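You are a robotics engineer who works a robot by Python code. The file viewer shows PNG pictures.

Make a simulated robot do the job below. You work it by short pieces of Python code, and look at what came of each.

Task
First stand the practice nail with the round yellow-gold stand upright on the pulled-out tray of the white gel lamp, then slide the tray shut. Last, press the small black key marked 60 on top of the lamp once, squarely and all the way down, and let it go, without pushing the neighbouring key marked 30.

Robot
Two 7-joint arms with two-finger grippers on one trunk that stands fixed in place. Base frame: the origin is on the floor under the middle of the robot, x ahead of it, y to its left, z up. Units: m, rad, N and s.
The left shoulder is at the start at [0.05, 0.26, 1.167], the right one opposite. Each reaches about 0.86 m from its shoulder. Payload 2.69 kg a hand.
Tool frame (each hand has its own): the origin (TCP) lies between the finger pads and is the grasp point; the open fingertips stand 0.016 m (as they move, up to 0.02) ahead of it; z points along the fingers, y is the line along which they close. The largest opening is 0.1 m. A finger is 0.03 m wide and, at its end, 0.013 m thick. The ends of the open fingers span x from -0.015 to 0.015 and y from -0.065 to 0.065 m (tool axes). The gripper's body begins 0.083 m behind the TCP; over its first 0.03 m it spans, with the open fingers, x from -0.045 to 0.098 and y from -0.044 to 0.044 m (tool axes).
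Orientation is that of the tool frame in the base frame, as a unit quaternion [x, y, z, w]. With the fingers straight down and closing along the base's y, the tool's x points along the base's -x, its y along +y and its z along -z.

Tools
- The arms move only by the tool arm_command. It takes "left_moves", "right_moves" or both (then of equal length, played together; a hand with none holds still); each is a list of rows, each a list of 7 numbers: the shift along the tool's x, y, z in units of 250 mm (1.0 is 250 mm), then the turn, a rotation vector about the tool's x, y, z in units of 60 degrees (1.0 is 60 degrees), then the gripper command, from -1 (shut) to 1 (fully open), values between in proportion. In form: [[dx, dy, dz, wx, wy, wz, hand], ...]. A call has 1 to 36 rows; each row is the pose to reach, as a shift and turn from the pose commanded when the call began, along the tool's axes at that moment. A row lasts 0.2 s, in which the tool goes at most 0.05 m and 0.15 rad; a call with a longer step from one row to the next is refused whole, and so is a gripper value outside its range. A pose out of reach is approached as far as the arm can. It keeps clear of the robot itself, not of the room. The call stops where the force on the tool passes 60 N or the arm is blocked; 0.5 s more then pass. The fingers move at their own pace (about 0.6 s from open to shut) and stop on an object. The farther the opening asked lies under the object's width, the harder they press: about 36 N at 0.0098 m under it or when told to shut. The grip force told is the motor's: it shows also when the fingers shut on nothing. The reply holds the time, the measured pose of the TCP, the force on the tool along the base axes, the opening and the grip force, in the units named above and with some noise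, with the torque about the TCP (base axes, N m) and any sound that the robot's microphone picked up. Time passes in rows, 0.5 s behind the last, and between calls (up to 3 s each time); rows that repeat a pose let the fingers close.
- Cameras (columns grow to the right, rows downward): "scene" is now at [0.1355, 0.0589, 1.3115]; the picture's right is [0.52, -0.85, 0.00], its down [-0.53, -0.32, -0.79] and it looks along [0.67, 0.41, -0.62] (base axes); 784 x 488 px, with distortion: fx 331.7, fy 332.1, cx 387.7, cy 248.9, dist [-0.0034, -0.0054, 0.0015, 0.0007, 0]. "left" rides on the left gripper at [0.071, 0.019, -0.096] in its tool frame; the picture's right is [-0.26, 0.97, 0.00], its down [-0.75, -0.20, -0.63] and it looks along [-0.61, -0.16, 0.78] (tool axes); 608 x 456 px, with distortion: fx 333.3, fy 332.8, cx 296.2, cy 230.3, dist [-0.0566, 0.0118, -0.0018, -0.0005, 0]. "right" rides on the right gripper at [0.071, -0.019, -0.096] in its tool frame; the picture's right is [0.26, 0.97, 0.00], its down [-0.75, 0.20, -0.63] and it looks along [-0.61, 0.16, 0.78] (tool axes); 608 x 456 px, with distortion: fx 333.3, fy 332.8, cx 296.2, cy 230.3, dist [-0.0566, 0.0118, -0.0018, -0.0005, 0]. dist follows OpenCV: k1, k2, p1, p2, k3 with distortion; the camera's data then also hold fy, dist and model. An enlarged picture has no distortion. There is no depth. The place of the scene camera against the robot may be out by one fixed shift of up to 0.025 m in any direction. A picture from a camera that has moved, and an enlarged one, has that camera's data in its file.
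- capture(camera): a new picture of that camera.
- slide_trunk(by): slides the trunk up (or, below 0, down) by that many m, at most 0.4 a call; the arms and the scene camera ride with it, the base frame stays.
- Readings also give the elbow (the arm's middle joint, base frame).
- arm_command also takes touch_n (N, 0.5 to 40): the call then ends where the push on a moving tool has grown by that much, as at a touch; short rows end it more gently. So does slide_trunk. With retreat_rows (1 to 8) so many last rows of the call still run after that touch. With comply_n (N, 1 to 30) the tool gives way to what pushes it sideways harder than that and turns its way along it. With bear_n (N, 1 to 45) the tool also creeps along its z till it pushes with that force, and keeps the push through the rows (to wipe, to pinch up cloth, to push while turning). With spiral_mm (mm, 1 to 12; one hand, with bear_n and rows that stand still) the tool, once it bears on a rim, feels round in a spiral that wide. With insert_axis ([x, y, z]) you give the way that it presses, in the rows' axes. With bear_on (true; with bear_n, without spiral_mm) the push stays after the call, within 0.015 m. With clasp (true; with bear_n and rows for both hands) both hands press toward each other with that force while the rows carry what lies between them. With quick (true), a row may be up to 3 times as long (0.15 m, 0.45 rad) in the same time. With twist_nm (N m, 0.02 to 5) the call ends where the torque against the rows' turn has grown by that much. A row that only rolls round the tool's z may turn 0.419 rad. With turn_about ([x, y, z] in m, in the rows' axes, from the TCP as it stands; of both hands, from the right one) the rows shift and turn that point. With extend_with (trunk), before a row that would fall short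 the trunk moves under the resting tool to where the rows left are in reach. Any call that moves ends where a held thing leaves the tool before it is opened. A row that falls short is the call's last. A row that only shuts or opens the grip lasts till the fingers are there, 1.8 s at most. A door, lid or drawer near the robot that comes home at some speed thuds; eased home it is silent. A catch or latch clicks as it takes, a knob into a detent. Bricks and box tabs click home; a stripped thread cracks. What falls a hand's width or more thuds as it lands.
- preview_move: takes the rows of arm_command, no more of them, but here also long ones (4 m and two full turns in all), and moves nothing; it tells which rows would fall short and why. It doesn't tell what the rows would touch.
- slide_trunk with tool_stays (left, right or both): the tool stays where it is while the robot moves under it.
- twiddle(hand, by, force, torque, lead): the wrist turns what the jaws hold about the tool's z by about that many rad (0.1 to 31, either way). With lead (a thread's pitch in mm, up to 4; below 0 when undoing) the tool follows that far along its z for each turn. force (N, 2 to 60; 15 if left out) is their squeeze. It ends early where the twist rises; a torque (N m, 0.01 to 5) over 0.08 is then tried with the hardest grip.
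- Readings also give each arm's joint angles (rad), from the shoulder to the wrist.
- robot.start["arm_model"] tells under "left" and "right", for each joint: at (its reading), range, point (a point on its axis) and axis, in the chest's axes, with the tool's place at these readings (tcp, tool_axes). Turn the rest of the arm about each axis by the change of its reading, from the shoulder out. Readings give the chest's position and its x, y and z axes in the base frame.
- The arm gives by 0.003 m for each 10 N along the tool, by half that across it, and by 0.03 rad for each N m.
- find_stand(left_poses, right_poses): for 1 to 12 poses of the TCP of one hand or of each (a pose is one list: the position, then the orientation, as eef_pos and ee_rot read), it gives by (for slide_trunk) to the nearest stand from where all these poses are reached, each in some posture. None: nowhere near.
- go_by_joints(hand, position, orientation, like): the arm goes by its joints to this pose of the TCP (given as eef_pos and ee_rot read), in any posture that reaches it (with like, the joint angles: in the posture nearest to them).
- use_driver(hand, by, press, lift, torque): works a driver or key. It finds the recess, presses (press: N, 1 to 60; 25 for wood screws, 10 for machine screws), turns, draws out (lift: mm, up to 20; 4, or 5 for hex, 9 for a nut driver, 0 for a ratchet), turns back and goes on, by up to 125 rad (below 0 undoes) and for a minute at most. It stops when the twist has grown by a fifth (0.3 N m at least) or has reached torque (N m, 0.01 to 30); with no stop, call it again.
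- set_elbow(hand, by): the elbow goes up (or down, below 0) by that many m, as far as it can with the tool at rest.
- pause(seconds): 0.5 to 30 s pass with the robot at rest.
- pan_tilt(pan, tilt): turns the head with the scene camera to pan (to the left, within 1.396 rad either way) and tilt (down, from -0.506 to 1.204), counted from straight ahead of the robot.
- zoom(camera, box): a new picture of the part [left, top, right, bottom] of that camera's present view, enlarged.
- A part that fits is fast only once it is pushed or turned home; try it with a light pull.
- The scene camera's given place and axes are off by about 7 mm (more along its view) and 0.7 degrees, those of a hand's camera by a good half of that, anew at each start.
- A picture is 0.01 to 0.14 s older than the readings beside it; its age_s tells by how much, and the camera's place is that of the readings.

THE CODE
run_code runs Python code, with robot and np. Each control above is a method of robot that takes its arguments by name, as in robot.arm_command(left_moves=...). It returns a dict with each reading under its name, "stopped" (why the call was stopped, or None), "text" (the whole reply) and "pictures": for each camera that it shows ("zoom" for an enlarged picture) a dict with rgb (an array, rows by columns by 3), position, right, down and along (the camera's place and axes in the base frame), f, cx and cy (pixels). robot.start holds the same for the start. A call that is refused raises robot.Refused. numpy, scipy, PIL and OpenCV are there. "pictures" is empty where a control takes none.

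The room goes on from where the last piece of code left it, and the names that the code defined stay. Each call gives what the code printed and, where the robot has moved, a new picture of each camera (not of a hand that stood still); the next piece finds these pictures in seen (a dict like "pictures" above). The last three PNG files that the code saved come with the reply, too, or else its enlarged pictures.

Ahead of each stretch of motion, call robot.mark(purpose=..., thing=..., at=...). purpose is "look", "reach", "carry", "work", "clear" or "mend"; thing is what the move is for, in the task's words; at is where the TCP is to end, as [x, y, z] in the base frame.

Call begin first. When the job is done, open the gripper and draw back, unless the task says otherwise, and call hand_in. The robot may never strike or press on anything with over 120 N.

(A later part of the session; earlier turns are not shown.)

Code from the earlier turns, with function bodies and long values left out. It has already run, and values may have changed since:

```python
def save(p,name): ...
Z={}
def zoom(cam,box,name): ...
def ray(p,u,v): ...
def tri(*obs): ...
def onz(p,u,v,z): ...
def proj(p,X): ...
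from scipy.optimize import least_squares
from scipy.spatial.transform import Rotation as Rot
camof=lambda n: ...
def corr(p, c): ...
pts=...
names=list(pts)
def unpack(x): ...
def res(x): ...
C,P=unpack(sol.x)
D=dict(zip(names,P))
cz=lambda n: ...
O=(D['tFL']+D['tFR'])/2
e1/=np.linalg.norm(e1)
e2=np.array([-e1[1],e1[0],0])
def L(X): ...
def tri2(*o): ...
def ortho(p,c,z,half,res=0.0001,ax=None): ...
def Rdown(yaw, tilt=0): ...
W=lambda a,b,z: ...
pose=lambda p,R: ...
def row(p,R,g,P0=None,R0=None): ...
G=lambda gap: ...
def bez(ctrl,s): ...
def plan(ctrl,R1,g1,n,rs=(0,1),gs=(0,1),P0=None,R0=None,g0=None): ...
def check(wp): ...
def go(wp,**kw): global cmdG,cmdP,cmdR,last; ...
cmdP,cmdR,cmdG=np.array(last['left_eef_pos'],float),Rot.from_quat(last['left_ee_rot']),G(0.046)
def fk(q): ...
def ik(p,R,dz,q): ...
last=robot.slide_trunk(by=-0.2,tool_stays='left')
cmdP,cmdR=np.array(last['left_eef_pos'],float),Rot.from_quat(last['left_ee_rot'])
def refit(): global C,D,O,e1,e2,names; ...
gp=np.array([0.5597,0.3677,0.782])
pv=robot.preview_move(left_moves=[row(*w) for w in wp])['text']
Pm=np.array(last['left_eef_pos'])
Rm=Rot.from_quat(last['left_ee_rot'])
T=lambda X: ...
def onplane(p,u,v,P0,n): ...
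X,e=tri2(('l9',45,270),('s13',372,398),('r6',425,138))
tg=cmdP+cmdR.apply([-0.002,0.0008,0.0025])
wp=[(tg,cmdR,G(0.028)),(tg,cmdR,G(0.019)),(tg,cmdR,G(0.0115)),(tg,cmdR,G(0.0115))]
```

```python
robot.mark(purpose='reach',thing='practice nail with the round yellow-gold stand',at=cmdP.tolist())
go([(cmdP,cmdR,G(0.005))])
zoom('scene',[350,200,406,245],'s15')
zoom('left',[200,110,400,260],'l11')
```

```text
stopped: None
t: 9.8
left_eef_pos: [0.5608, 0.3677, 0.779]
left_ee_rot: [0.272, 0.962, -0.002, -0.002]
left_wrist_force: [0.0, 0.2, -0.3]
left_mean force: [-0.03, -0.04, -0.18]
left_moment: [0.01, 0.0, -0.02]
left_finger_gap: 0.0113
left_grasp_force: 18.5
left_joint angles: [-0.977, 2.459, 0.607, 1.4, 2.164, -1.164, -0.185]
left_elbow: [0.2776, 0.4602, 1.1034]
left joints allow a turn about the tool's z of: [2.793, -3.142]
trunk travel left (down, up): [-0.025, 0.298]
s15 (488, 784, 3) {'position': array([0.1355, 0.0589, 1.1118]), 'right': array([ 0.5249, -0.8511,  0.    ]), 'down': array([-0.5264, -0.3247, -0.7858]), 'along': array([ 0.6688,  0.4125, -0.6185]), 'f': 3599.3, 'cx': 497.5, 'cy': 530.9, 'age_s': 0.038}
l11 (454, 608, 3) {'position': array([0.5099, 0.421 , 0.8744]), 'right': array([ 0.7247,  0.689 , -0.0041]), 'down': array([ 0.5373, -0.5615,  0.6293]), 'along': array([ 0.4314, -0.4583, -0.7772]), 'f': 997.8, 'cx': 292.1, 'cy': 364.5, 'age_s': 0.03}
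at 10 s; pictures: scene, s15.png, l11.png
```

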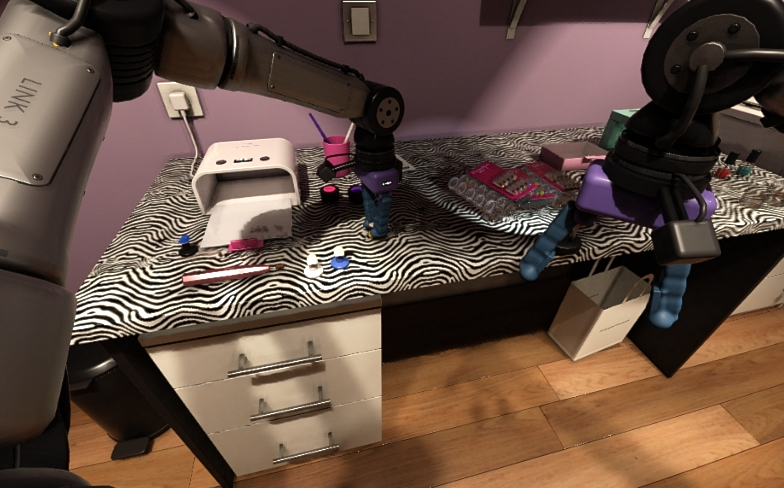

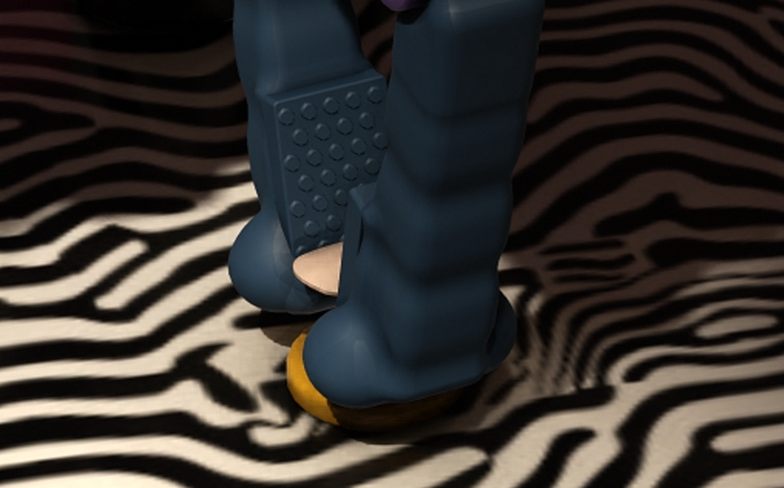

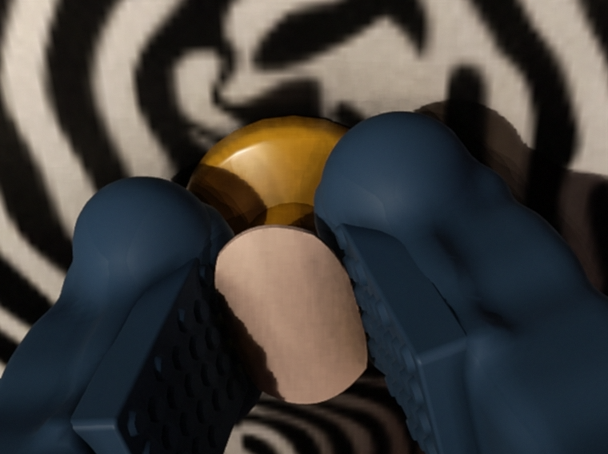

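```python
YL=45.3
zgrasp=last['left_eef_pos'][2]
cmdP=np.array(last['left_eef_pos'],float)
hv=W(0,0.068,0.799)
wp=plan([cmdP+[0,0,0.085],W(0.03,0.03,0.88),hv],Rdown(YL),cmdG,18,rs=(0.1,0.9))
print(check(wp),[L(w[0]).round(3).tolist() for w in wp])
pv=robot.preview_move(left_moves=[row(*w) for w in wp])['text'];print(pv)
if 'every row' in pv:
    robot.mark(purpose='carry',thing='practice nail with the round yellow-gold stand',at=hv.tolist())
    go(wp)
    zoom('scene',[205,175,295,255],'s16')
    zoom('left',[200,110,400,260],'l12')
    Z['l13']=robot.capture(camera='left')['pictures']['left']
```

```text
(np.float64(0.022270236865931072), 0.12275302845070825) [[0.236, -0.017, 0.787], [0.233, -0.016, 0.797], [0.226, -0.014, 0.809], [0.216, -0.012, 0.821], [0.201, -0.008, 0.831], [0.184, -0.004, 0.839], [0.164, 0.002, 0.846], [0.144, 0.007, 0.85], [0.122, 0.014, 0.852], [0.101, 0.02, 0.852], [0.08, 0.027, 0.85], [0.061, 0.034, 0.846], [0.043, 0.041, 0.84], [0.028, 0.048, 0.832], [0.017, 0.055, 0.823], [0.008, 0.06, 0.814], [0.003, 0.065, 0.805], [0.0, 0.068, 0.799]]
every row is in reach
stopped: None
t: 13.8
left_eef_pos: [0.4528, 0.5934, 0.7979]
left_ee_rot: [-0.382, 0.924, 0.0, -0.001]
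left_wrist_force: [0.0, 0.3, -0.2]
left_moment: [-0.01, -0.04, -0.02]
left_finger_gap: 0.0113
left_grasp_force: 19.0
left_joint angles: [-0.538, 2.072, 0.145, 1.389, 2.1, -1.248, 0.689]
left_elbow: [0.1472, 0.5466, 1.0937]
left joints allow a turn about the tool's z of: [3.665, -2.618]
trunk travel left (down, up): [-0.025, 0.298]
s16 (488, 784, 3) {'position': array([0.1356, 0.059 , 1.1103]), 'right': array([ 0.525 , -0.8511,  0.    ]), 'down': array([-0.5265, -0.3248, -0.7857]), 'along': array([ 0.6688,  0.4124, -0.6186]), 'f': 2017.9, 'cx': 1231.8, 'cy': 451.4, 'age_s': 0.039}
l12 (454, 608, 3) {'position': array([0.3895, 0.5581, 0.893 ]), 'right': array([-0.4996,  0.8663, -0.0016]), 'down': array([0.6721, 0.3888, 0.6302]), 'along': array([ 0.5465,  0.3137, -0.7765]), 'f': 997.8, 'cx': 292.1, 'cy': 364.5, 'age_s': 0.031}
at 14 s; pictures: scene, left, s16.png, l12.png
```

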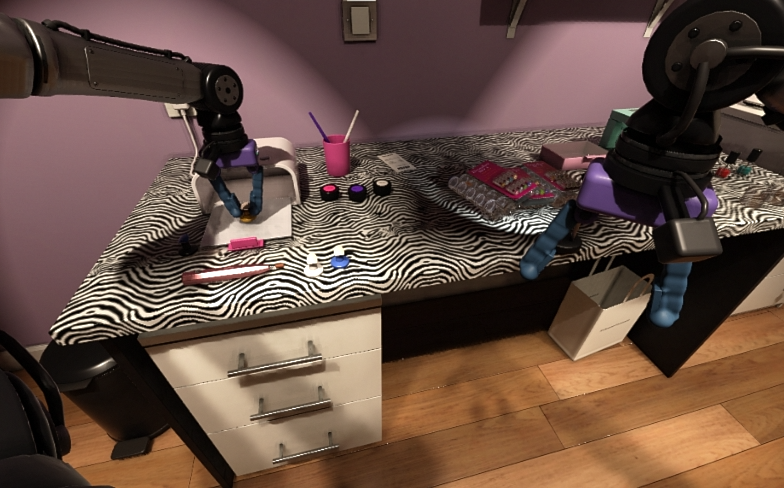

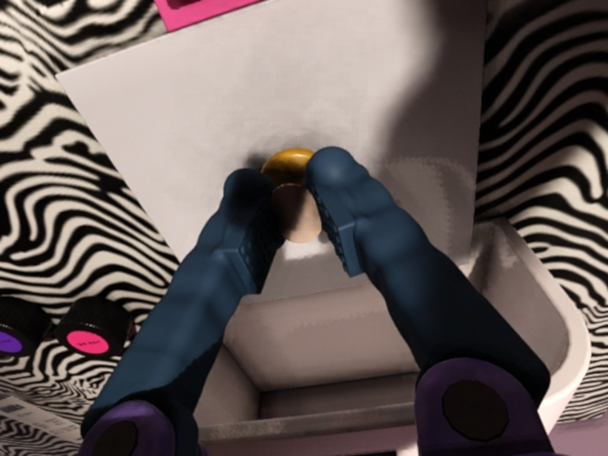

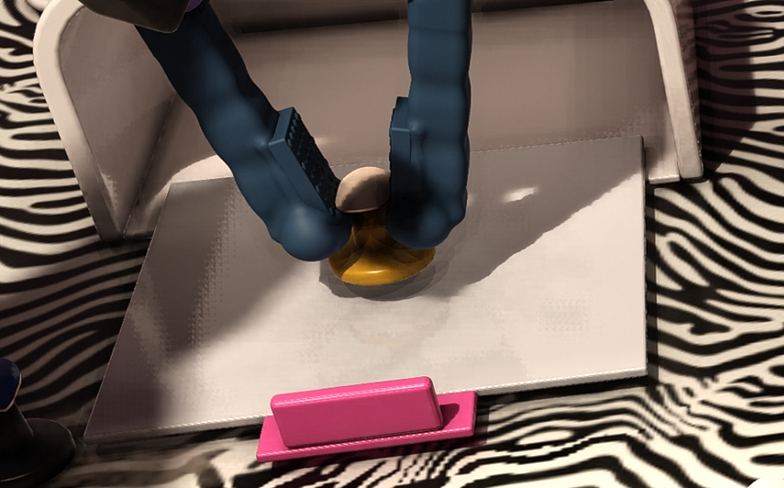

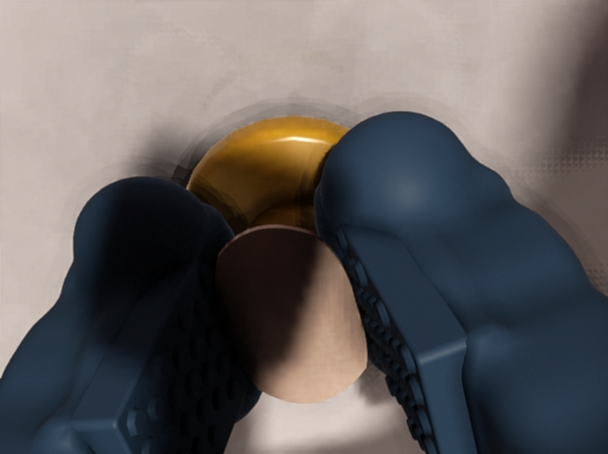

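```python
pts['tFR']+=[('l13',55,75)];pts['pBR']+=[('l13',166,32)];pts['red']+=[('l13',87,342)]
print([proj(cz('l13'),D[k]).round(1) for k in('tFR','pBR','red')])
wp=[(np.array([*cmdP[:2],z]),cmdR,cmdG) for z in(0.7945,0.791,0.7885,0.7865,0.7845,0.7825,0.781)]
robot.mark(purpose='carry',thing='practice nail with the round yellow-gold stand',at=[*map(float,cmdP[:2]),0.787])
go(wp,touch_n=2.0)
zoom('scene',[222,192,272,232],'s17')
zoom('left',[200,110,400,260],'l14')
```

```text
[array([57.9, 62.7]), array([170.9,  17.2]), array([ 89.6, 336.2])]
stopped: stopped in row 5 (left hand): the force on the tool changed by as much as was asked; the commanded pose now lies on the row's line, as far along as the tool got
t: 15.2
left_eef_pos: [0.4541, 0.5953, 0.7869]
left_ee_rot: [-0.382, 0.924, 0.001, -0.001]
left_wrist_force: [-0.7, -0.2, 0.9]
left_moment: [-0.02, 0.01, 0.01]
left_finger_gap: 0.0113
left_grasp_force: 18.7
left_joint angles: [-0.56, 2.066, 0.15, 1.393, 2.094, -1.229, 0.693]
left_elbow: [0.1527, 0.5511, 1.0896]
left joints allow a turn about the tool's z of: [3.665, -2.618]
trunk travel left (down, up): [-0.024, 0.299]
stopped in row 5 (left hand): the force on the tool changed by as much as was asked; the commanded pose now lies on the row's line, as far along as the tool got
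s17 (488, 784, 3) {'position': array([0.1355, 0.0588, 1.1103]), 'right': array([ 0.5249, -0.8511,  0.    ]), 'down': array([-0.5264, -0.3246, -0.7859]), 'along': array([ 0.6689,  0.4125, -0.6184]), 'f': 4035.9, 'cx': 2108.0, 'cy': 695.1, 'age_s': 0.029}
l14 (454, 608, 3) {'position': array([0.3896, 0.5577, 0.8839]), 'right': array([-0.5013,  0.8653, -0.0009]), 'down': array([0.6723, 0.3901, 0.6292]), 'along': array([ 0.5448,  0.3148, -0.7773]), 'f': 997.8, 'cx': 292.1, 'cy': 364.5, 'age_s': 0.02}
at 15 s; pictures: scene, left, s17.png, l14.png
```

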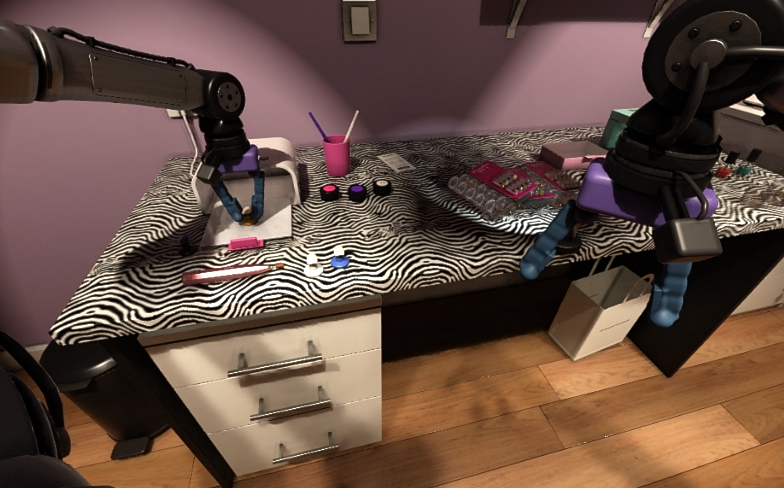

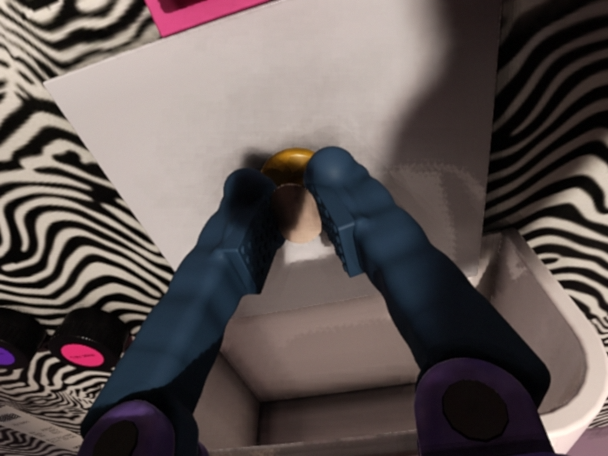

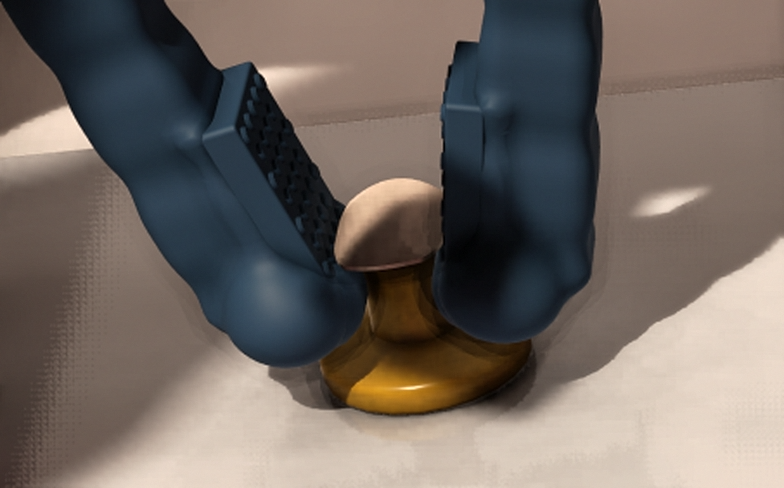

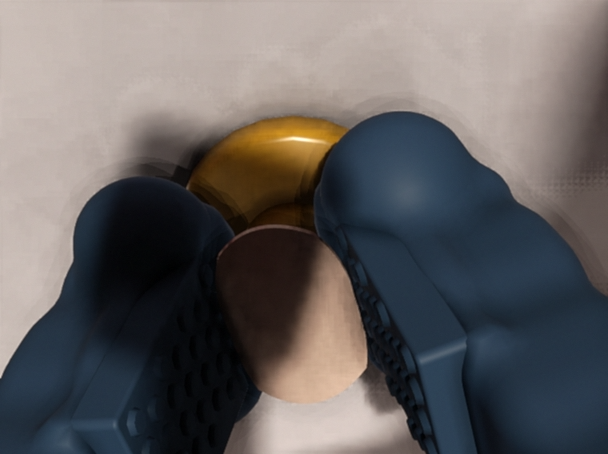

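```python
Z['l15']=robot.capture(camera='left')['pictures']['left']
zoom('left',[20,0,220,150],'l16')
zoom('left',[0,280,160,400],'l17')
zoom('left',[428,190,608,330],'l18')
```

```text
l16 (454, 608, 3) {'position': array([0.3896, 0.5577, 0.8839]), 'right': array([-0.5013,  0.8653, -0.0009]), 'down': array([0.6723, 0.3901, 0.6292]), 'along': array([ 0.5448,  0.3148, -0.7773]), 'f': 940.2, 'cx': 821.6, 'cy': 682.2, 'age_s': 0.02}
l17 (454, 608, 3) {'position': array([0.3896, 0.5577, 0.8839]), 'right': array([-0.5013,  0.8653, -0.0009]), 'down': array([0.6723, 0.3901, 0.6292]), 'along': array([ 0.5448,  0.3148, -0.7773]), 'f': 1162.9, 'cx': 1088.1, 'cy': -174.7, 'age_s': 0.02}
l18 (454, 608, 3) {'position': array([0.3896, 0.5577, 0.8839]), 'right': array([-0.5013,  0.8653, -0.0009]), 'down': array([0.6723, 0.3901, 0.6292]), 'along': array([ 0.5448,  0.3148, -0.7773]), 'f': 1028.4, 'cx': -407.6, 'cy': 128.2, 'age_s': 0.02}
at 15 s; pictures: l16.png, l17.png, l18.png
```

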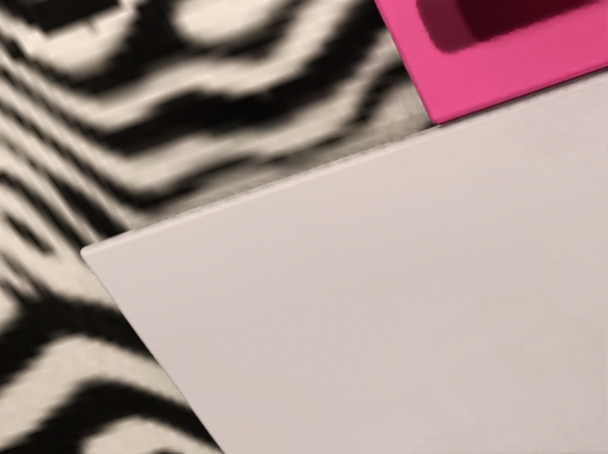

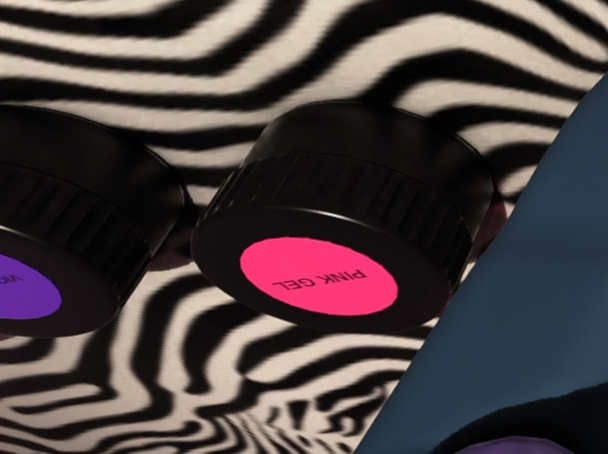

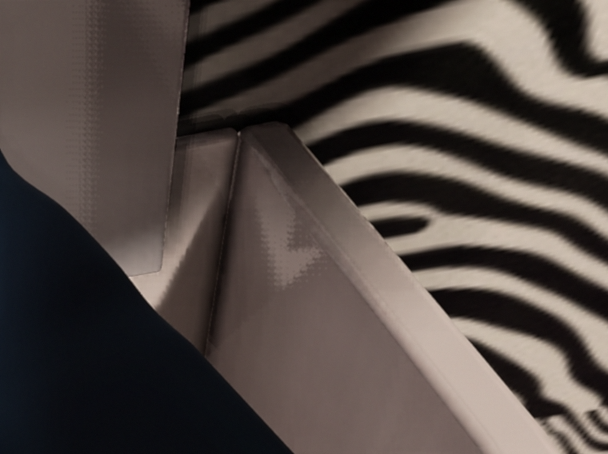

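```python
pts['tFR']+=[('l16',81,251)];pts['pBR']+=[('l16',437,122)];pts['red']+=[('l17',319,275)];pts['tBL']+=[('l18',161,272)]
pts['flFL']=[('l18',238,130),('s11',113,163),('l6',296,91),('s10',160,482)]
pts['yb']+=[('l9',322,224)];pts['yn1']+=[('l9',291,394)]
pts['yb2']=[('s17',425,358),('l14',298,214)]
key=lambda im:(camof(im),)+tuple(np.round(Z[im]['position'],4))
PO={}
def cz(n):
    return corr(n,C[camof(n)]+PO.get(key(n),np.zeros(6)))
def refit(verbose=True):
    global names,C,D,O,e1,e2,PO
    names=list(pts);keys=sorted({key(o[0]) for n in names for o in pts[n]});nk=len(keys)
    def unp(x): return {'scene':x[:6],'left':x[6:12],'right':x[12:18]},dict(zip(keys,x[18:18+6*nk].reshape(-1,6))),x[18+6*nk:].reshape(-1,3)
    ims=sorted({o[0] for n in names for o in pts[n]});kk={im:key(im) for im in ims}
    def f(x):
        C_,PO_,P=unp(x);r=[];cam={im:corr(im,C_[camof(im)]+PO_[kk[im]]) for im in ims}
        for n,X in zip(names,P):
            for (im,u,v) in pts[n]:
                s=0.0012 if Z[im]['f']>900 else 0.003
                if n in('yb2',): s=0.004
                r+=list((proj(cam[im],X)-[u,v])/Z[im]['f']/s)
        r+=list(C_['scene'][:3]/0.014)+list(C_['scene'][3:]/0.008)
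        for h in('left','right'): r+=list(C_[h][:3]/0.003)+list(C_[h][3:]/0.005)
        for k in keys: r+=list(PO_[k][:3]/0.0006)+list(PO_[k][3:]/(0.0005 if k[0]=='scene' else 0.002))
        D_=dict(zip(names,P))
        for a,b in[('yb','bb'),('bb','wb'),('tFL','tFR'),('tFL','tBL'),('tFR','tBR'),('red','pur'),('pur','wht'),('pFL','pFR'),('pBL','pBR'),('pFL','pBL'),('k30','k60')]:
            r.append((D_[a][2]-D_[b][2])/0.0005)
        return np.array(r)
    x0=np.r_[C['scene'],C['left'],C['right'],np.concatenate([PO.get(k,np.zeros(6)) for k in keys]),np.concatenate([tri2(*pts[n])[0] for n in names])]
    sol=least_squares(f,x0,loss='soft_l1',x_scale=0.001,max_nfev=25)
    C,PO,P=unp(sol.x);print({k:v.round(4) for k,v in C.items()},sol.cost)
    D=dict(zip(names,P))
    O=(D['tFL']+D['tFR'])/2;e1=D['tFR']-D['tFL'];e1[2]=0;e1/=np.linalg.norm(e1);e2=np.array([-e1[1],e1[0],0])
    print(O,np.degrees(np.arctan2(e2[1],e2[0])))
    for n in names: print(n,D[n].round(4),L(D[n]),[ int(np.linalg.norm(proj(cz(im),D[n])-[u,v]).round()) for im,u,v in pts[n]])
refit()
print('ridge',[L(tri2(*o)[0]) for o in([('s4',303,333),('l4',358,118),('s11',278,349)],[('s4',449,309),('l4',188,347),('s11',454,329)])])
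print('ridge foot',L(onz(cz('s11'),293,402,D['pFL'][2])),L(onz(cz('s11'),463,378,D['pFL'][2])))
print('TCP',L(last['left_eef_pos']))
```

```text
{'scene': array([-0.0227, -0.0117, -0.0002,  0.0033,  0.0058, -0.0108]), 'left': array([ 0.0005, -0.0007,  0.0006, -0.0023, -0.0017,  0.0033]), 'right': array([ 0.0023,  0.0009,  0.0001, -0.0026,  0.0038,  0.004 ])} 21.644642077745193
[0.40679709 0.54934733 0.75833326] 45.36070805705529
yb [0.562  0.3709 0.7529] [ 0.2358 -0.0179  0.7529] [3, 1, 3, 1, 2, 1, 1, 2]
bb [0.4558 0.375  0.7529] [ 0.1574 -0.0897  0.7529] [1, 0, 2, 1]
wb [0.4155 0.398  0.7529] [ 0.1125 -0.1016  0.7529] [2, 1, 3, 2]
bn1 [0.4441 0.3731 0.7763] [ 0.1503 -0.0992  0.7763] [1, 1, 2, 3]
bn2 [0.4543 0.3627 0.7757] [ 0.1649 -0.0994  0.7757] [0, 1, 1, 0]
wn1 [0.404  0.3959 0.7763] [ 0.1058 -0.1111  0.7763] [1, 0, 1, 3]
wn2 [0.4141 0.3857 0.7757] [ 0.1202 -0.1112  0.7757] [1, 0, 2, 1]
tFL [0.3505 0.6049 0.7584] [-0.0791  0.      0.7584] [1, 0, 1]
tFR [0.4631 0.4938 0.7583] [0.0791 0.     0.7583] [0, 1, 7, 1, 1, 1]
pFL [0.3713 0.5557 0.758 ] [-0.0297 -0.0204  0.758 ] [1, 1, 0]
pFR [0.4139 0.5143 0.758 ] [ 0.0297 -0.02    0.758 ] [0, 0, 1]
pBR [0.4274 0.5283 0.758 ] [ 2.95e-02 -6.00e-04  7.58e-01] [1, 2, 0, 2, 1]
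pBL [0.3849 0.5699 0.7581] [-0.03   -0.0008  0.7581] [1, 1, 1]
k30 [0.4883 0.6917 0.8481] [-0.0421  0.1586  0.8481] [1, 0, 2]
red [0.6237 0.5349 0.7734] [0.1646 0.1421 0.7734] [0, 1, 0, 1, 0, 0]
pur [0.6568 0.4832 0.7734] [0.2243 0.1286 0.7734] [1, 0, 1, 1]
wht [0.7076 0.451  0.7733] [0.2831 0.1414 0.7733] [1, 0]
tip [0.394  0.4419 0.7586] [ 0.0664 -0.0855  0.7586] [0, 0]
k60 [0.5482 0.6329 0.8481] [0.0419 0.1589 0.8481] [0, 0, 0]
tBL [0.4557 0.7111 0.7585] [-0.0789  0.1494  0.7585] [4, 3, 1, 1]
tBR [0.5673 0.5982 0.7583] [0.0799 0.1476 0.7583] [1, 1]
yn1 [0.5665 0.3596 0.7758] [ 0.247  -0.0228  0.7758] [4, 1, 1, 2, 2, 1, 1]
flFL [0.4292 0.7023 0.7528] [-0.0915  0.1246  0.7528] [1, 2, 2, 3]
yb2 [0.4521 0.5946 0.7598] [4.000e-04 6.400e-02 7.598e-01] [0, 0]
ridge [array([-0.0212, -0.0198,  0.7765]), array([ 0.0213, -0.0183,  0.7751])]
ridge foot [-0.0221 -0.0178  0.758 ] [ 0.0202 -0.0167  0.758 ]
TCP [0.0014 0.0659 0.7869]
at 15 s; pictures: none, as the robot has not moved
```

```python
YL=45.35
print('pen',[L(onz(cz('s0'),u,v,0.76)) for u,v in[(168,436),(270,416),(350,402)]])
up=W(0.001,0.045,0.832)
wp1=[(cmdP.copy(),cmdR,G(0.036))]+plan([cmdP+[0,0,0.035],up],cmdR,G(0.036),4,g0=G(0.036))
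st=W(0,-0.049,0.7785)
wp2=plan([W(0,0.0,0.845),W(0,-0.055,0.845),st],Rdown(YL,8),-1,9,gs=(0.05,0.55),rs=(0,0.8),P0=up,R0=cmdR,g0=G(0.036))
print([L(w[0]).round(3).tolist() for w in wp1+wp2])
pv=robot.preview_move(left_moves=[row(*w) for w in wp1+wp2])['text'];print(pv)
if 'every row' in pv:
    robot.mark(purpose='clear',thing='practice nail with the round yellow-gold stand',at=up.tolist())
    go(wp1)
    if last['stopped'] is None and 'out of reach' not in last['text']:
        robot.mark(purpose='reach',thing='tray of the white gel lamp',at=st.tolist())
        go(wp2)
    zoom('scene',[190,185,305,285],'s18')
    zoom('left',[170,100,430,295],'l19')
```

```text
pen [array([-0.0849, -0.0865,  0.76  ]), array([-0.0154, -0.0856,  0.76  ]), array([ 0.0412, -0.0863,  0.76  ])]
[[0.001, 0.066, 0.787], [0.001, 0.066, 0.797], [0.001, 0.062, 0.813], [0.001, 0.053, 0.826], [0.001, 0.045, 0.832], [0.001, 0.037, 0.834], [0.001, 0.024, 0.837], [0.0, 0.007, 0.839], [0.0, -0.012, 0.838], [0.0, -0.031, 0.83], [0.0, -0.043, 0.816], [0.0, -0.049, 0.8], [0.0, -0.049, 0.787], [-0.0, -0.049, 0.778]]
every row is in reach
stopped: None
t: 17.1
left_eef_pos: [0.4384, 0.5792, 0.8343]
left_ee_rot: [-0.387, 0.922, 0.0, 0.001]
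left_wrist_force: [-0.6, -0.4, 1.1]
left_moment: [-0.01, 0.0, 0.02]
left_finger_gap: 0.0361
left_grasp_force: 0.1
left_joint angles: [-0.37, 2.063, 0.096, 1.48, 2.07, -1.326, 0.757]
left_elbow: [0.1244, 0.5499, 1.1076]
left joints allow a turn about the tool's z of: [3.84, -2.618]
trunk travel left (down, up): [-0.024, 0.299]
stopped: None
t: 19.2
left_eef_pos: [0.373, 0.5116, 0.7789]
left_ee_rot: [-0.386, 0.92, 0.024, 0.063]
left_wrist_force: [-0.3, -1.1, -0.2]
left_moment: [0.01, 0.0, 0.02]
left_finger_gap: 0.0
left_grasp_force: 34.2
left_joint angles: [0.038, 2.011, -0.307, 2.012, 1.751, -1.101, 1.148]
left_elbow: [0.0631, 0.5588, 1.1046]
left joints allow a turn about the tool's z of: [4.189, -2.269]
trunk travel left (down, up): [-0.024, 0.299]
s18 (488, 784, 3) {'position': array([0.1355, 0.059 , 1.1113]), 'right': array([ 5.250e-01, -8.511e-01,  1.000e-04]), 'down': array([-0.5264, -0.3247, -0.7858]), 'along': array([ 0.6688,  0.4125, -0.6185]), 'f': 1615.7, 'cx': 1076.9, 'cy': 312.8, 'age_s': 0.046}
l19 (454, 608, 3) {'position': array([0.3004, 0.4664, 0.8633]), 'right': array([-0.5108,  0.8592,  0.0316]), 'down': array([0.6019, 0.3311, 0.7267]), 'along': array([ 0.6138,  0.3903, -0.6862]), 'f': 764.3, 'cx': 294.7, 'cy': 303.5, 'age_s': 0.038}
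at 19 s; pictures: scene, left, s18.png, l19.png
```

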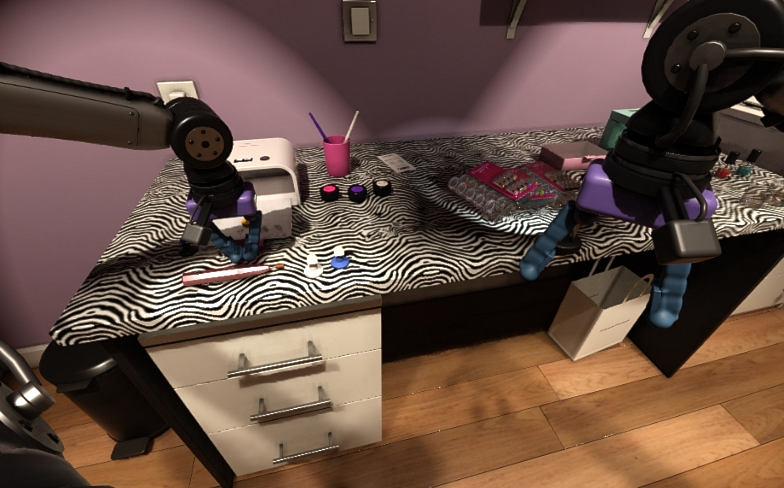

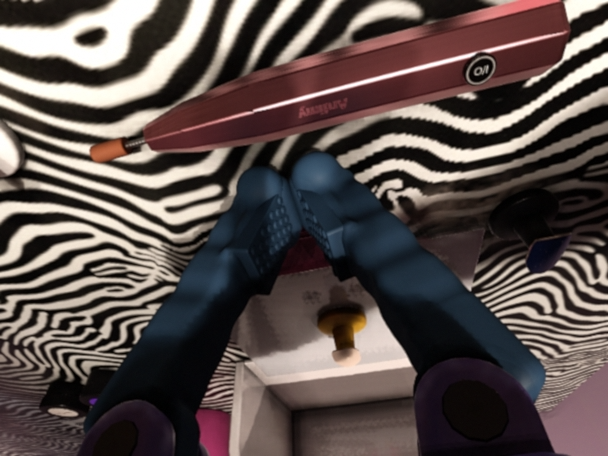

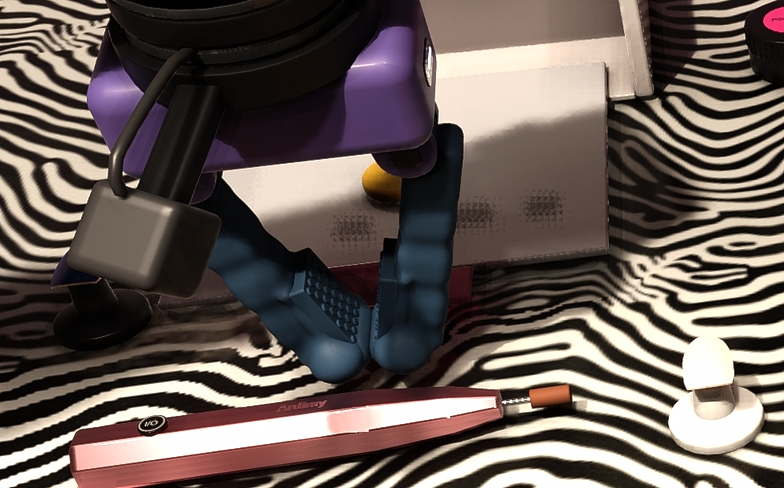

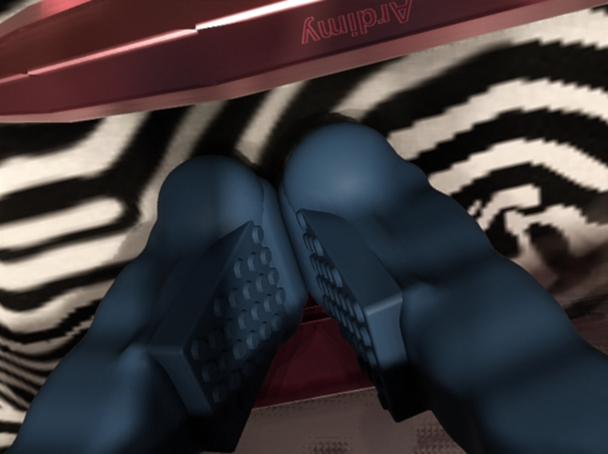

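```python
Pm=np.array(last['left_eef_pos']);Rm=Rot.from_quat(last['left_ee_rot'])
for o in([('s18',335,353),('l19',212,208)],[('s18',398,345),('l19',340,180)]):
    X,e=tri2(*o);print('ball',T(X),e)
print('TCP',L(Pm),L(cmdP))
st=cmdP.copy()
wp=[(st+e2*d,cmdR,-1) for d in np.linspace(0.01,0.12,12)]
pv=robot.preview_move(left_moves=[row(*w) for w in wp])['text'];print(pv)
if 'every row' in pv:
    robot.mark(purpose='work',thing='tray of the white gel lamp',at=wp[-1][0].tolist())
    go(wp,touch_n=7)
    print(L(last['left_eef_pos']))
    zoom('scene',[190,130,305,235],'s19')
    zoom('left',[120,160,560,456],'l20')
```

```text
ball [ 0.0323  0.0017 -0.0197] [0.0039, 0.0039]
ball [-0.0088  0.004   0.0332] [0.0077, 0.0077]
TCP [ 0.0025 -0.0506  0.7789] [-0.     -0.049   0.7785]
every row is in reach
stopped: None
t: 24.5
left_eef_pos: [0.4574, 0.5977, 0.7815]
left_ee_rot: [-0.386, 0.92, 0.024, 0.063]
left_wrist_force: [0.1, 0.9, 0.0]
left_moment: [0.0, -0.02, 0.0]
left_finger_gap: 0.0
left_grasp_force: 34.4
left_joint angles: [-0.487, 1.997, 0.143, 1.503, 1.89, -1.145, 0.827]
left_elbow: [0.1331, 0.5595, 1.0789]
left joints allow a turn about the tool's z of: [3.84, -2.618]
trunk travel left (down, up): [-0.024, 0.299]
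[0.002  0.07   0.7815]
s19 (488, 784, 3) {'position': array([0.1355, 0.0589, 1.1113]), 'right': array([ 0.5249, -0.8511,  0.    ]), 'down': array([-0.5264, -0.3246, -0.7858]), 'along': array([ 0.6688,  0.4125, -0.6185]), 'f': 1533.5, 'cx': 1042.8, 'cy': 552.6, 'age_s': 0.037}
l20 (454, 608, 3) {'position': array([0.3859, 0.5522, 0.8665]), 'right': array([-0.5086,  0.8604,  0.0336]), 'down': array([0.6029, 0.328 , 0.7272]), 'along': array([ 0.6146,  0.3901, -0.6855]), 'f': 438.0, 'cx': 240.9, 'cy': 124.0, 'age_s': 0.028}
at 25 s; pictures: scene, left, s19.png, l20.png
```

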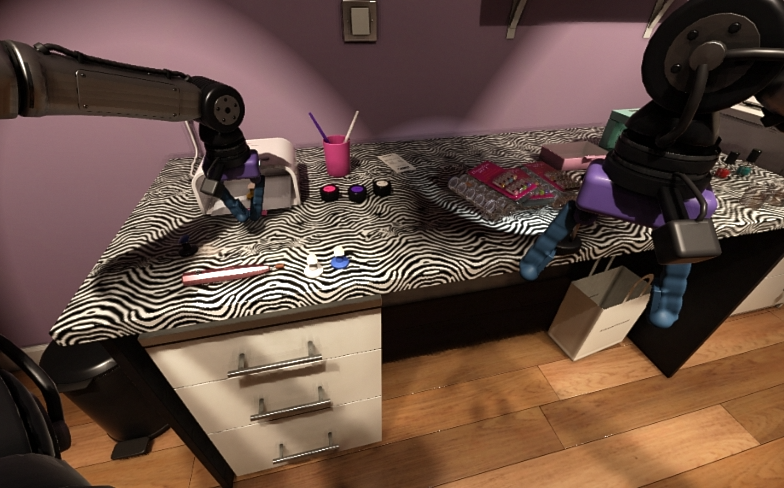

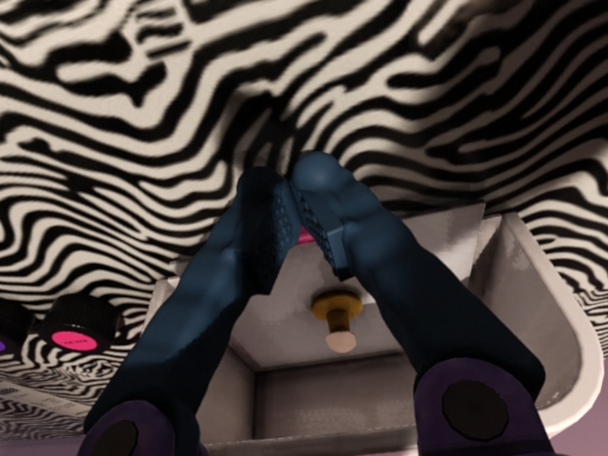

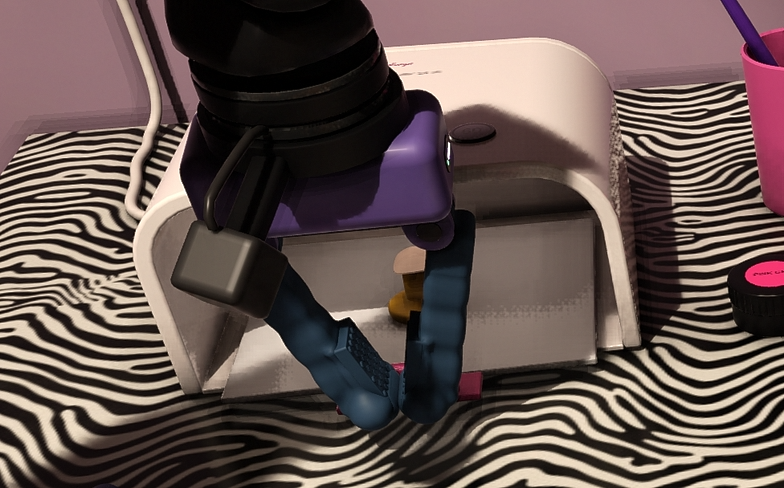

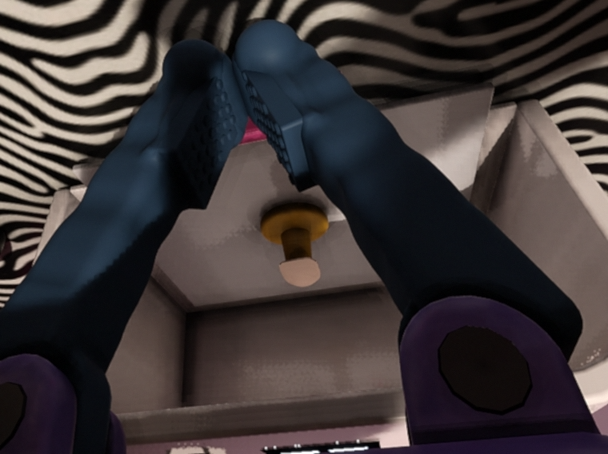

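```python
zt=D['tFL'][2]
print('tFL',L(onz(cz('l20'),494,86,zt)),L(onz(cz('s19'),221,398,zt)),'tFR',L(onz(cz('s19'),596,360,zt)),L(onz(cz('l20'),72,166,zt)))
print('floor FL',L(onz(cz('l20'),515,102,D['flFL'][2])))
print('tBR',L(onz(cz('s19'),592,212,zt)),'back floor',L(onz(cz('s10'),225,296,D['flFL'][2])),L(onz(cz('s10'),620,260,D['flFL'][2])))
print('nail',L(onz(cz('l20'),294,219,zt+0.003)))
```

```text
tFL [-0.0779  0.1059  0.7584] [-0.0791  0.1068  0.7584] tFR [0.0797 0.1046 0.7584] [0.0778 0.1026 0.7584]
floor FL [-0.0898  0.1229  0.7528]
tBR [0.0794 0.2605 0.7584] back floor [-0.0909  0.2761  0.7528] [0.0708 0.2767 0.7528]
nail [0.001  0.1641 0.7614]
at 25 s; pictures: none, as the robot has not moved
```

```python
st=cmdP.copy()
wp=[(st+e2*d+[0,0,-0.0015*min(1,d/0.012)],cmdR,-1) for d in (0.004,0.008,0.011,0.0135,0.0155,0.017,0.0185,0.02,0.0215,0.023,0.0245,0.026)]
robot.mark(purpose='work',thing='tray of the white gel lamp',at=(st+e2*0.02).tolist())
go(wp,touch_n=3.5)
print(L(last['left_eef_pos']))
zoom('scene',[190,130,305,235],'s20')
zoom('left',[120,160,560,456],'l21')
zoom('left',[440,165,560,255],'l22')
```

```text
stopped: stopped in row 6 (left hand): the force on the tool changed by as much as was asked; the commanded pose now lies on the row's line, as far along as the tool got
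t: 26.3
left_eef_pos: [0.4656, 0.6079, 0.7793]
left_ee_rot: [-0.386, 0.92, 0.025, 0.064]
left_wrist_force: [0.1, 0.0, -0.3]
left_moment: [-0.01, 0.02, 0.0]
left_finger_gap: 0.0
left_grasp_force: 34.5
left_joint angles: [-0.553, 2.009, 0.18, 1.44, 1.918, -1.136, 0.785]
left_elbow: [0.1417, 0.5578, 1.0791]
left joints allow a turn about the tool's z of: [3.84, -2.618]
trunk travel left (down, up): [-0.025, 0.298]
stopped in row 6 (left hand): the force on the tool changed by as much as was asked; the commanded pose now lies on the row's line, as far along as the tool got
[7.000e-04 8.300e-02 7.793e-01]
s20 (488, 784, 3) {'position': array([0.1355, 0.0588, 1.1113]), 'right': array([ 0.5249, -0.8511,  0.    ]), 'down': array([-0.5264, -0.3246, -0.7859]), 'along': array([ 0.6689,  0.4125, -0.6184]), 'f': 1533.5, 'cx': 1042.8, 'cy': 552.6, 'age_s': 0.045}
l21 (454, 608, 3) {'position': array([0.394 , 0.5636, 0.8635]), 'right': array([-0.5109,  0.8591,  0.0301]), 'down': array([0.601 , 0.3319, 0.7271]), 'along': array([ 0.6147,  0.3896, -0.6859]), 'f': 438.0, 'cx': 240.9, 'cy': 124.0, 'age_s': 0.036}
l22 (454, 608, 3) {'position': array([0.394 , 0.5636, 0.8635]), 'right': array([-0.5109,  0.8591,  0.0301]), 'down': array([0.601 , 0.3319, 0.7271]), 'along': array([ 0.6147,  0.3896, -0.6859]), 'f': 1584.6, 'cx': -691.4, 'cy': 325.1, 'age_s': 0.036}
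at 26 s; pictures: scene, left, s20.png, l21.png, l22.png
```

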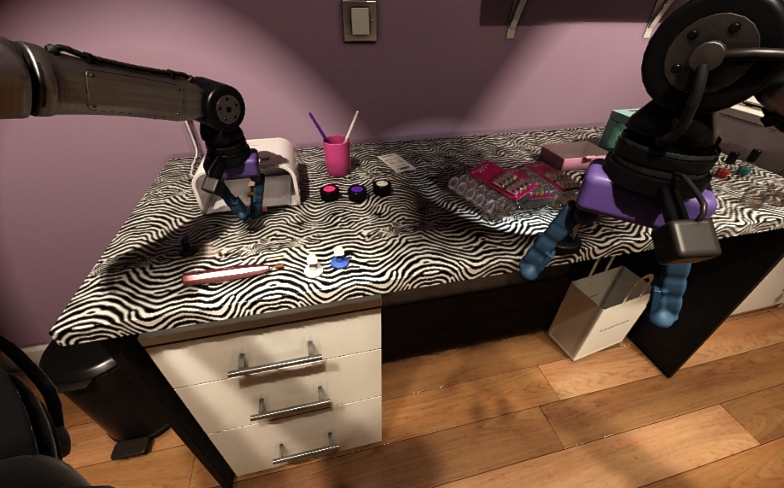

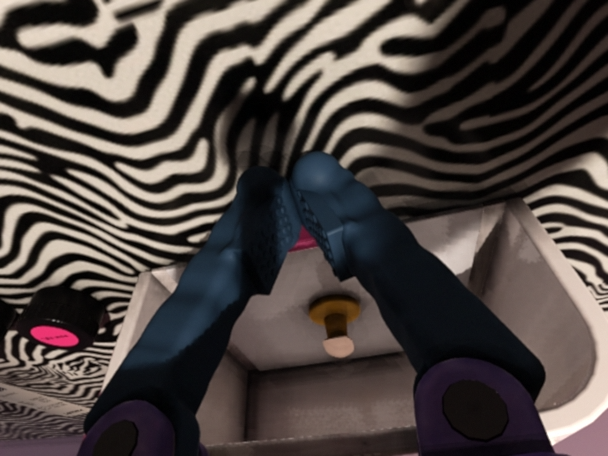

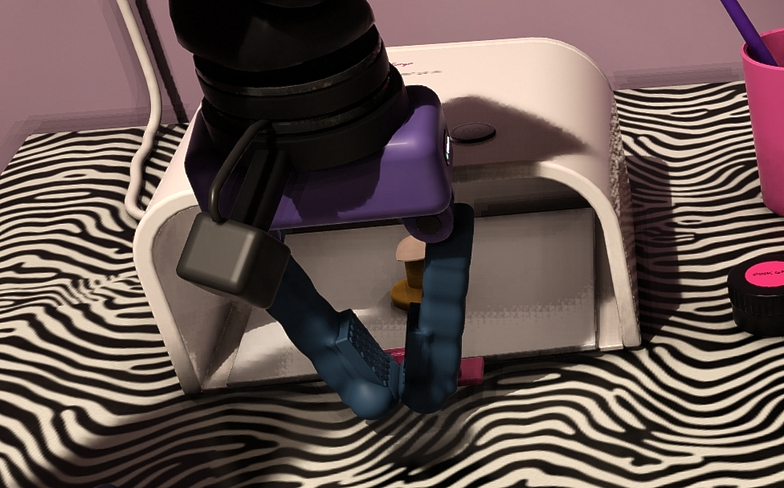

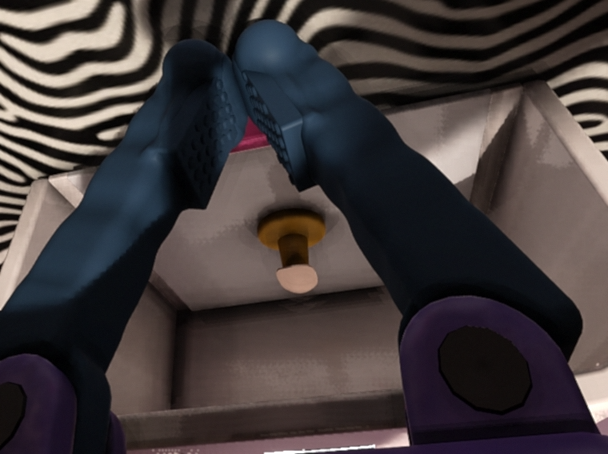

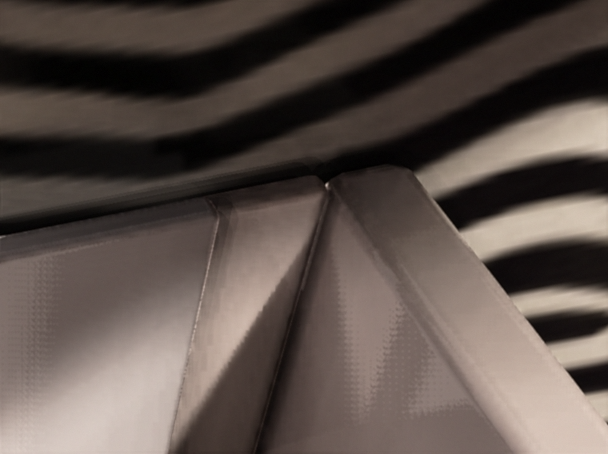

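```python
zf=D['flFL'][2]
print('tFL',L(onz(cz('l22'),214,200,zt)),'floor FL',L(onz(cz('l22'),322,180,zf)))
zoom('scene',[268,165,308,215],'s21')
zoom('scene',[195,190,235,218],'s22')
zoom('left',[225,330,415,440],'l23')
```

```text
tFL [-0.0776  0.1171  0.7584] floor FL [-0.0903  0.1234  0.7528]
s21 (488, 784, 3) {'position': array([0.1355, 0.0588, 1.1113]), 'right': array([ 0.5249, -0.8511,  0.    ]), 'down': array([-0.5264, -0.3246, -0.7859]), 'along': array([ 0.6689,  0.4125, -0.6184]), 'f': 3231.4, 'cx': 1364.9, 'cy': 818.6, 'age_s': 0.045}
s22 (488, 784, 3) {'position': array([0.1355, 0.0588, 1.1113]), 'right': array([ 0.5249, -0.8511,  0.    ]), 'down': array([-0.5264, -0.3246, -0.7859]), 'along': array([ 0.6689,  0.4125, -0.6184]), 'f': 4991.7, 'cx': 2999.0, 'cy': 922.7, 'age_s': 0.045}
l23 (454, 608, 3) {'position': array([0.394 , 0.5636, 0.8635]), 'right': array([-0.5109,  0.8591,  0.0301]), 'down': array([0.601 , 0.3319, 0.7271]), 'along': array([ 0.6147,  0.3896, -0.6859]), 'f': 1035.6, 'cx': 226.8, 'cy': -266.3, 'age_s': 0.036}
at 26 s; pictures: s21.png, s22.png, l23.png
```

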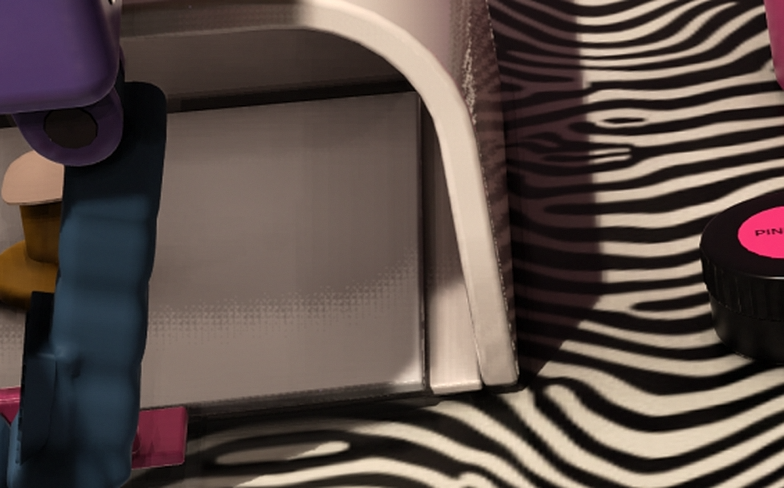

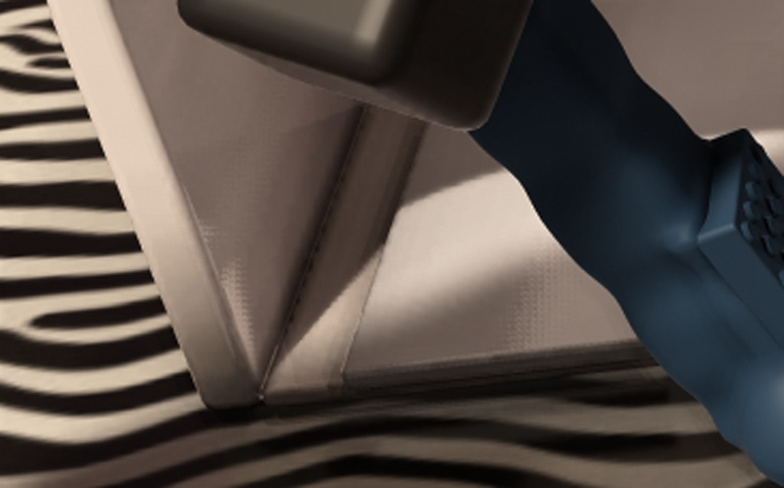

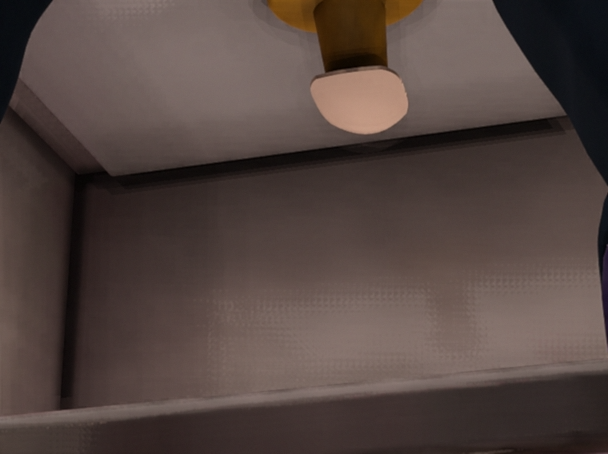

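```python
print('tFR',L(onz(cz('s21'),423,384,zt)),'floorFR',L(onz(cz('s21'),480,384,zf)),'wall foot',L(onz(cz('s21'),517,386,0.7495)))
print('tFL',L(onz(cz('s22'),343,376,zt)),'floorFL',L(onz(cz('s22'),264,398,zf)),'wall foot',L(onz(cz('s22'),208,406,0.7495)))
print('tBR',L(onz(cz('s21'),418,94,zt)),L(onz(cz('l23'),113,176,zt)),'back corner',L(onz(cz('l23'),77,174,zf)))
X,e=tri2(('s22',343,376),('l22',214,200));print(L(X),e)
X,e=tri2(('s22',264,398),('l22',322,180));print(L(X),e)
print('pFR',L(onz(cz('s21'),184,462,zt)),L(onz(cz('s21'),187,408,zt)),'before',L(D['pFR']),L(D['pBR']))
print('TCP',L(last['left_eef_pos']))
# lamp top front edge
print('top front',L(onplane(cz('s10'),400,213,W(0,0.1235,0),e2)),L(onplane(cz('s10'),400,232,W(0,0.1235,0),e2)))
Pm=np.array(last['left_eef_pos']);Rm=Rot.from_quat(last['left_ee_rot'])
print('body corner',L(Pm+Rm.apply([-0.045,0,-0.083])))
```

```text
tFR [0.0798 0.1171 0.7584] floorFR [0.0913 0.1243 0.7528] wall foot [0.099  0.1275 0.7495]
tFL [-0.0784  0.118   0.7584] floorFL [-0.091   0.1241  0.7528] wall foot [-0.1001  0.1295  0.7495]
tBR [0.0803 0.2645 0.7584] [0.0791 0.2678 0.7584] back corner [0.0932 0.2771 0.7528]
[-0.0776  0.1166  0.7589] [0.0004, 0.0004]
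[-0.0905  0.1236  0.7529] [0.0003, 0.0003]
pFR [0.0307 0.095  0.7584] [0.0303 0.1176 0.7584] before [ 0.0297 -0.02    0.758 ] [ 2.95e-02 -6.00e-04  7.58e-01]
TCP [7.000e-04 8.300e-02 7.793e-01]
top front [0.0138 0.1235 0.8471] [0.0122 0.1235 0.8404]
body corner [3.000e-04 1.162e-01 8.677e-01]
at 26 s; pictures: none, as the robot has not moved
```

```python
st=cmdP.copy()
wp=[(st+e2*d,cmdR,-1) for d in (0.001,0.002,0.003,0.004,0.005,0.006,0.007)]
robot.mark(purpose='work',thing='tray of the white gel lamp',at=(st+e2*0.007).tolist())
go(wp,touch_n=9)
print(L(last['left_eef_pos']))
zoom('scene',[268,165,308,215],'s23')
zoom('scene',[195,190,235,218],'s24')
zoom('left',[440,165,560,255],'l24')
```

```text
stopped: None
t: 28.1
left_eef_pos: [0.4702, 0.6132, 0.7778]
left_ee_rot: [-0.386, 0.92, 0.024, 0.063]
left_wrist_force: [-0.6, -2.0, -0.6]
left_moment: [-0.02, 0.02, 0.01]
left_finger_gap: 0.0
left_grasp_force: 34.1
left_joint angles: [-0.586, 2.018, 0.199, 1.407, 1.936, -1.133, 0.763]
left_elbow: [0.1478, 0.5588, 1.081]
left joints allow a turn about the tool's z of: [3.665, -2.618]
trunk travel left (down, up): [-0.025, 0.298]
[2.000e-04 9.000e-02 7.778e-01]
s23 (488, 784, 3) {'position': array([0.1355, 0.0588, 1.1113]), 'right': array([ 0.5249, -0.8511,  0.    ]), 'down': array([-0.5264, -0.3246, -0.7858]), 'along': array([ 0.6688,  0.4125, -0.6184]), 'f': 3231.4, 'cx': 1364.9, 'cy': 818.6, 'age_s': 0.036}
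s24 (488, 784, 3) {'position': array([0.1355, 0.0588, 1.1113]), 'right': array([ 0.5249, -0.8511,  0.    ]), 'down': array([-0.5264, -0.3246, -0.7858]), 'along': array([ 0.6688,  0.4125, -0.6184]), 'f': 4991.7, 'cx': 2999.0, 'cy': 922.7, 'age_s': 0.036}
l24 (454, 608, 3) {'position': array([0.3965, 0.5669, 0.8623]), 'right': array([-0.5093,  0.8601,  0.0297]), 'down': array([0.6027, 0.3319, 0.7257]), 'along': array([ 0.6143,  0.3876, -0.6873]), 'f': 1584.6, 'cx': -691.4, 'cy': 325.1, 'age_s': 0.028}
at 28 s; pictures: scene, left, s23.png, s24.png, l24.png
```

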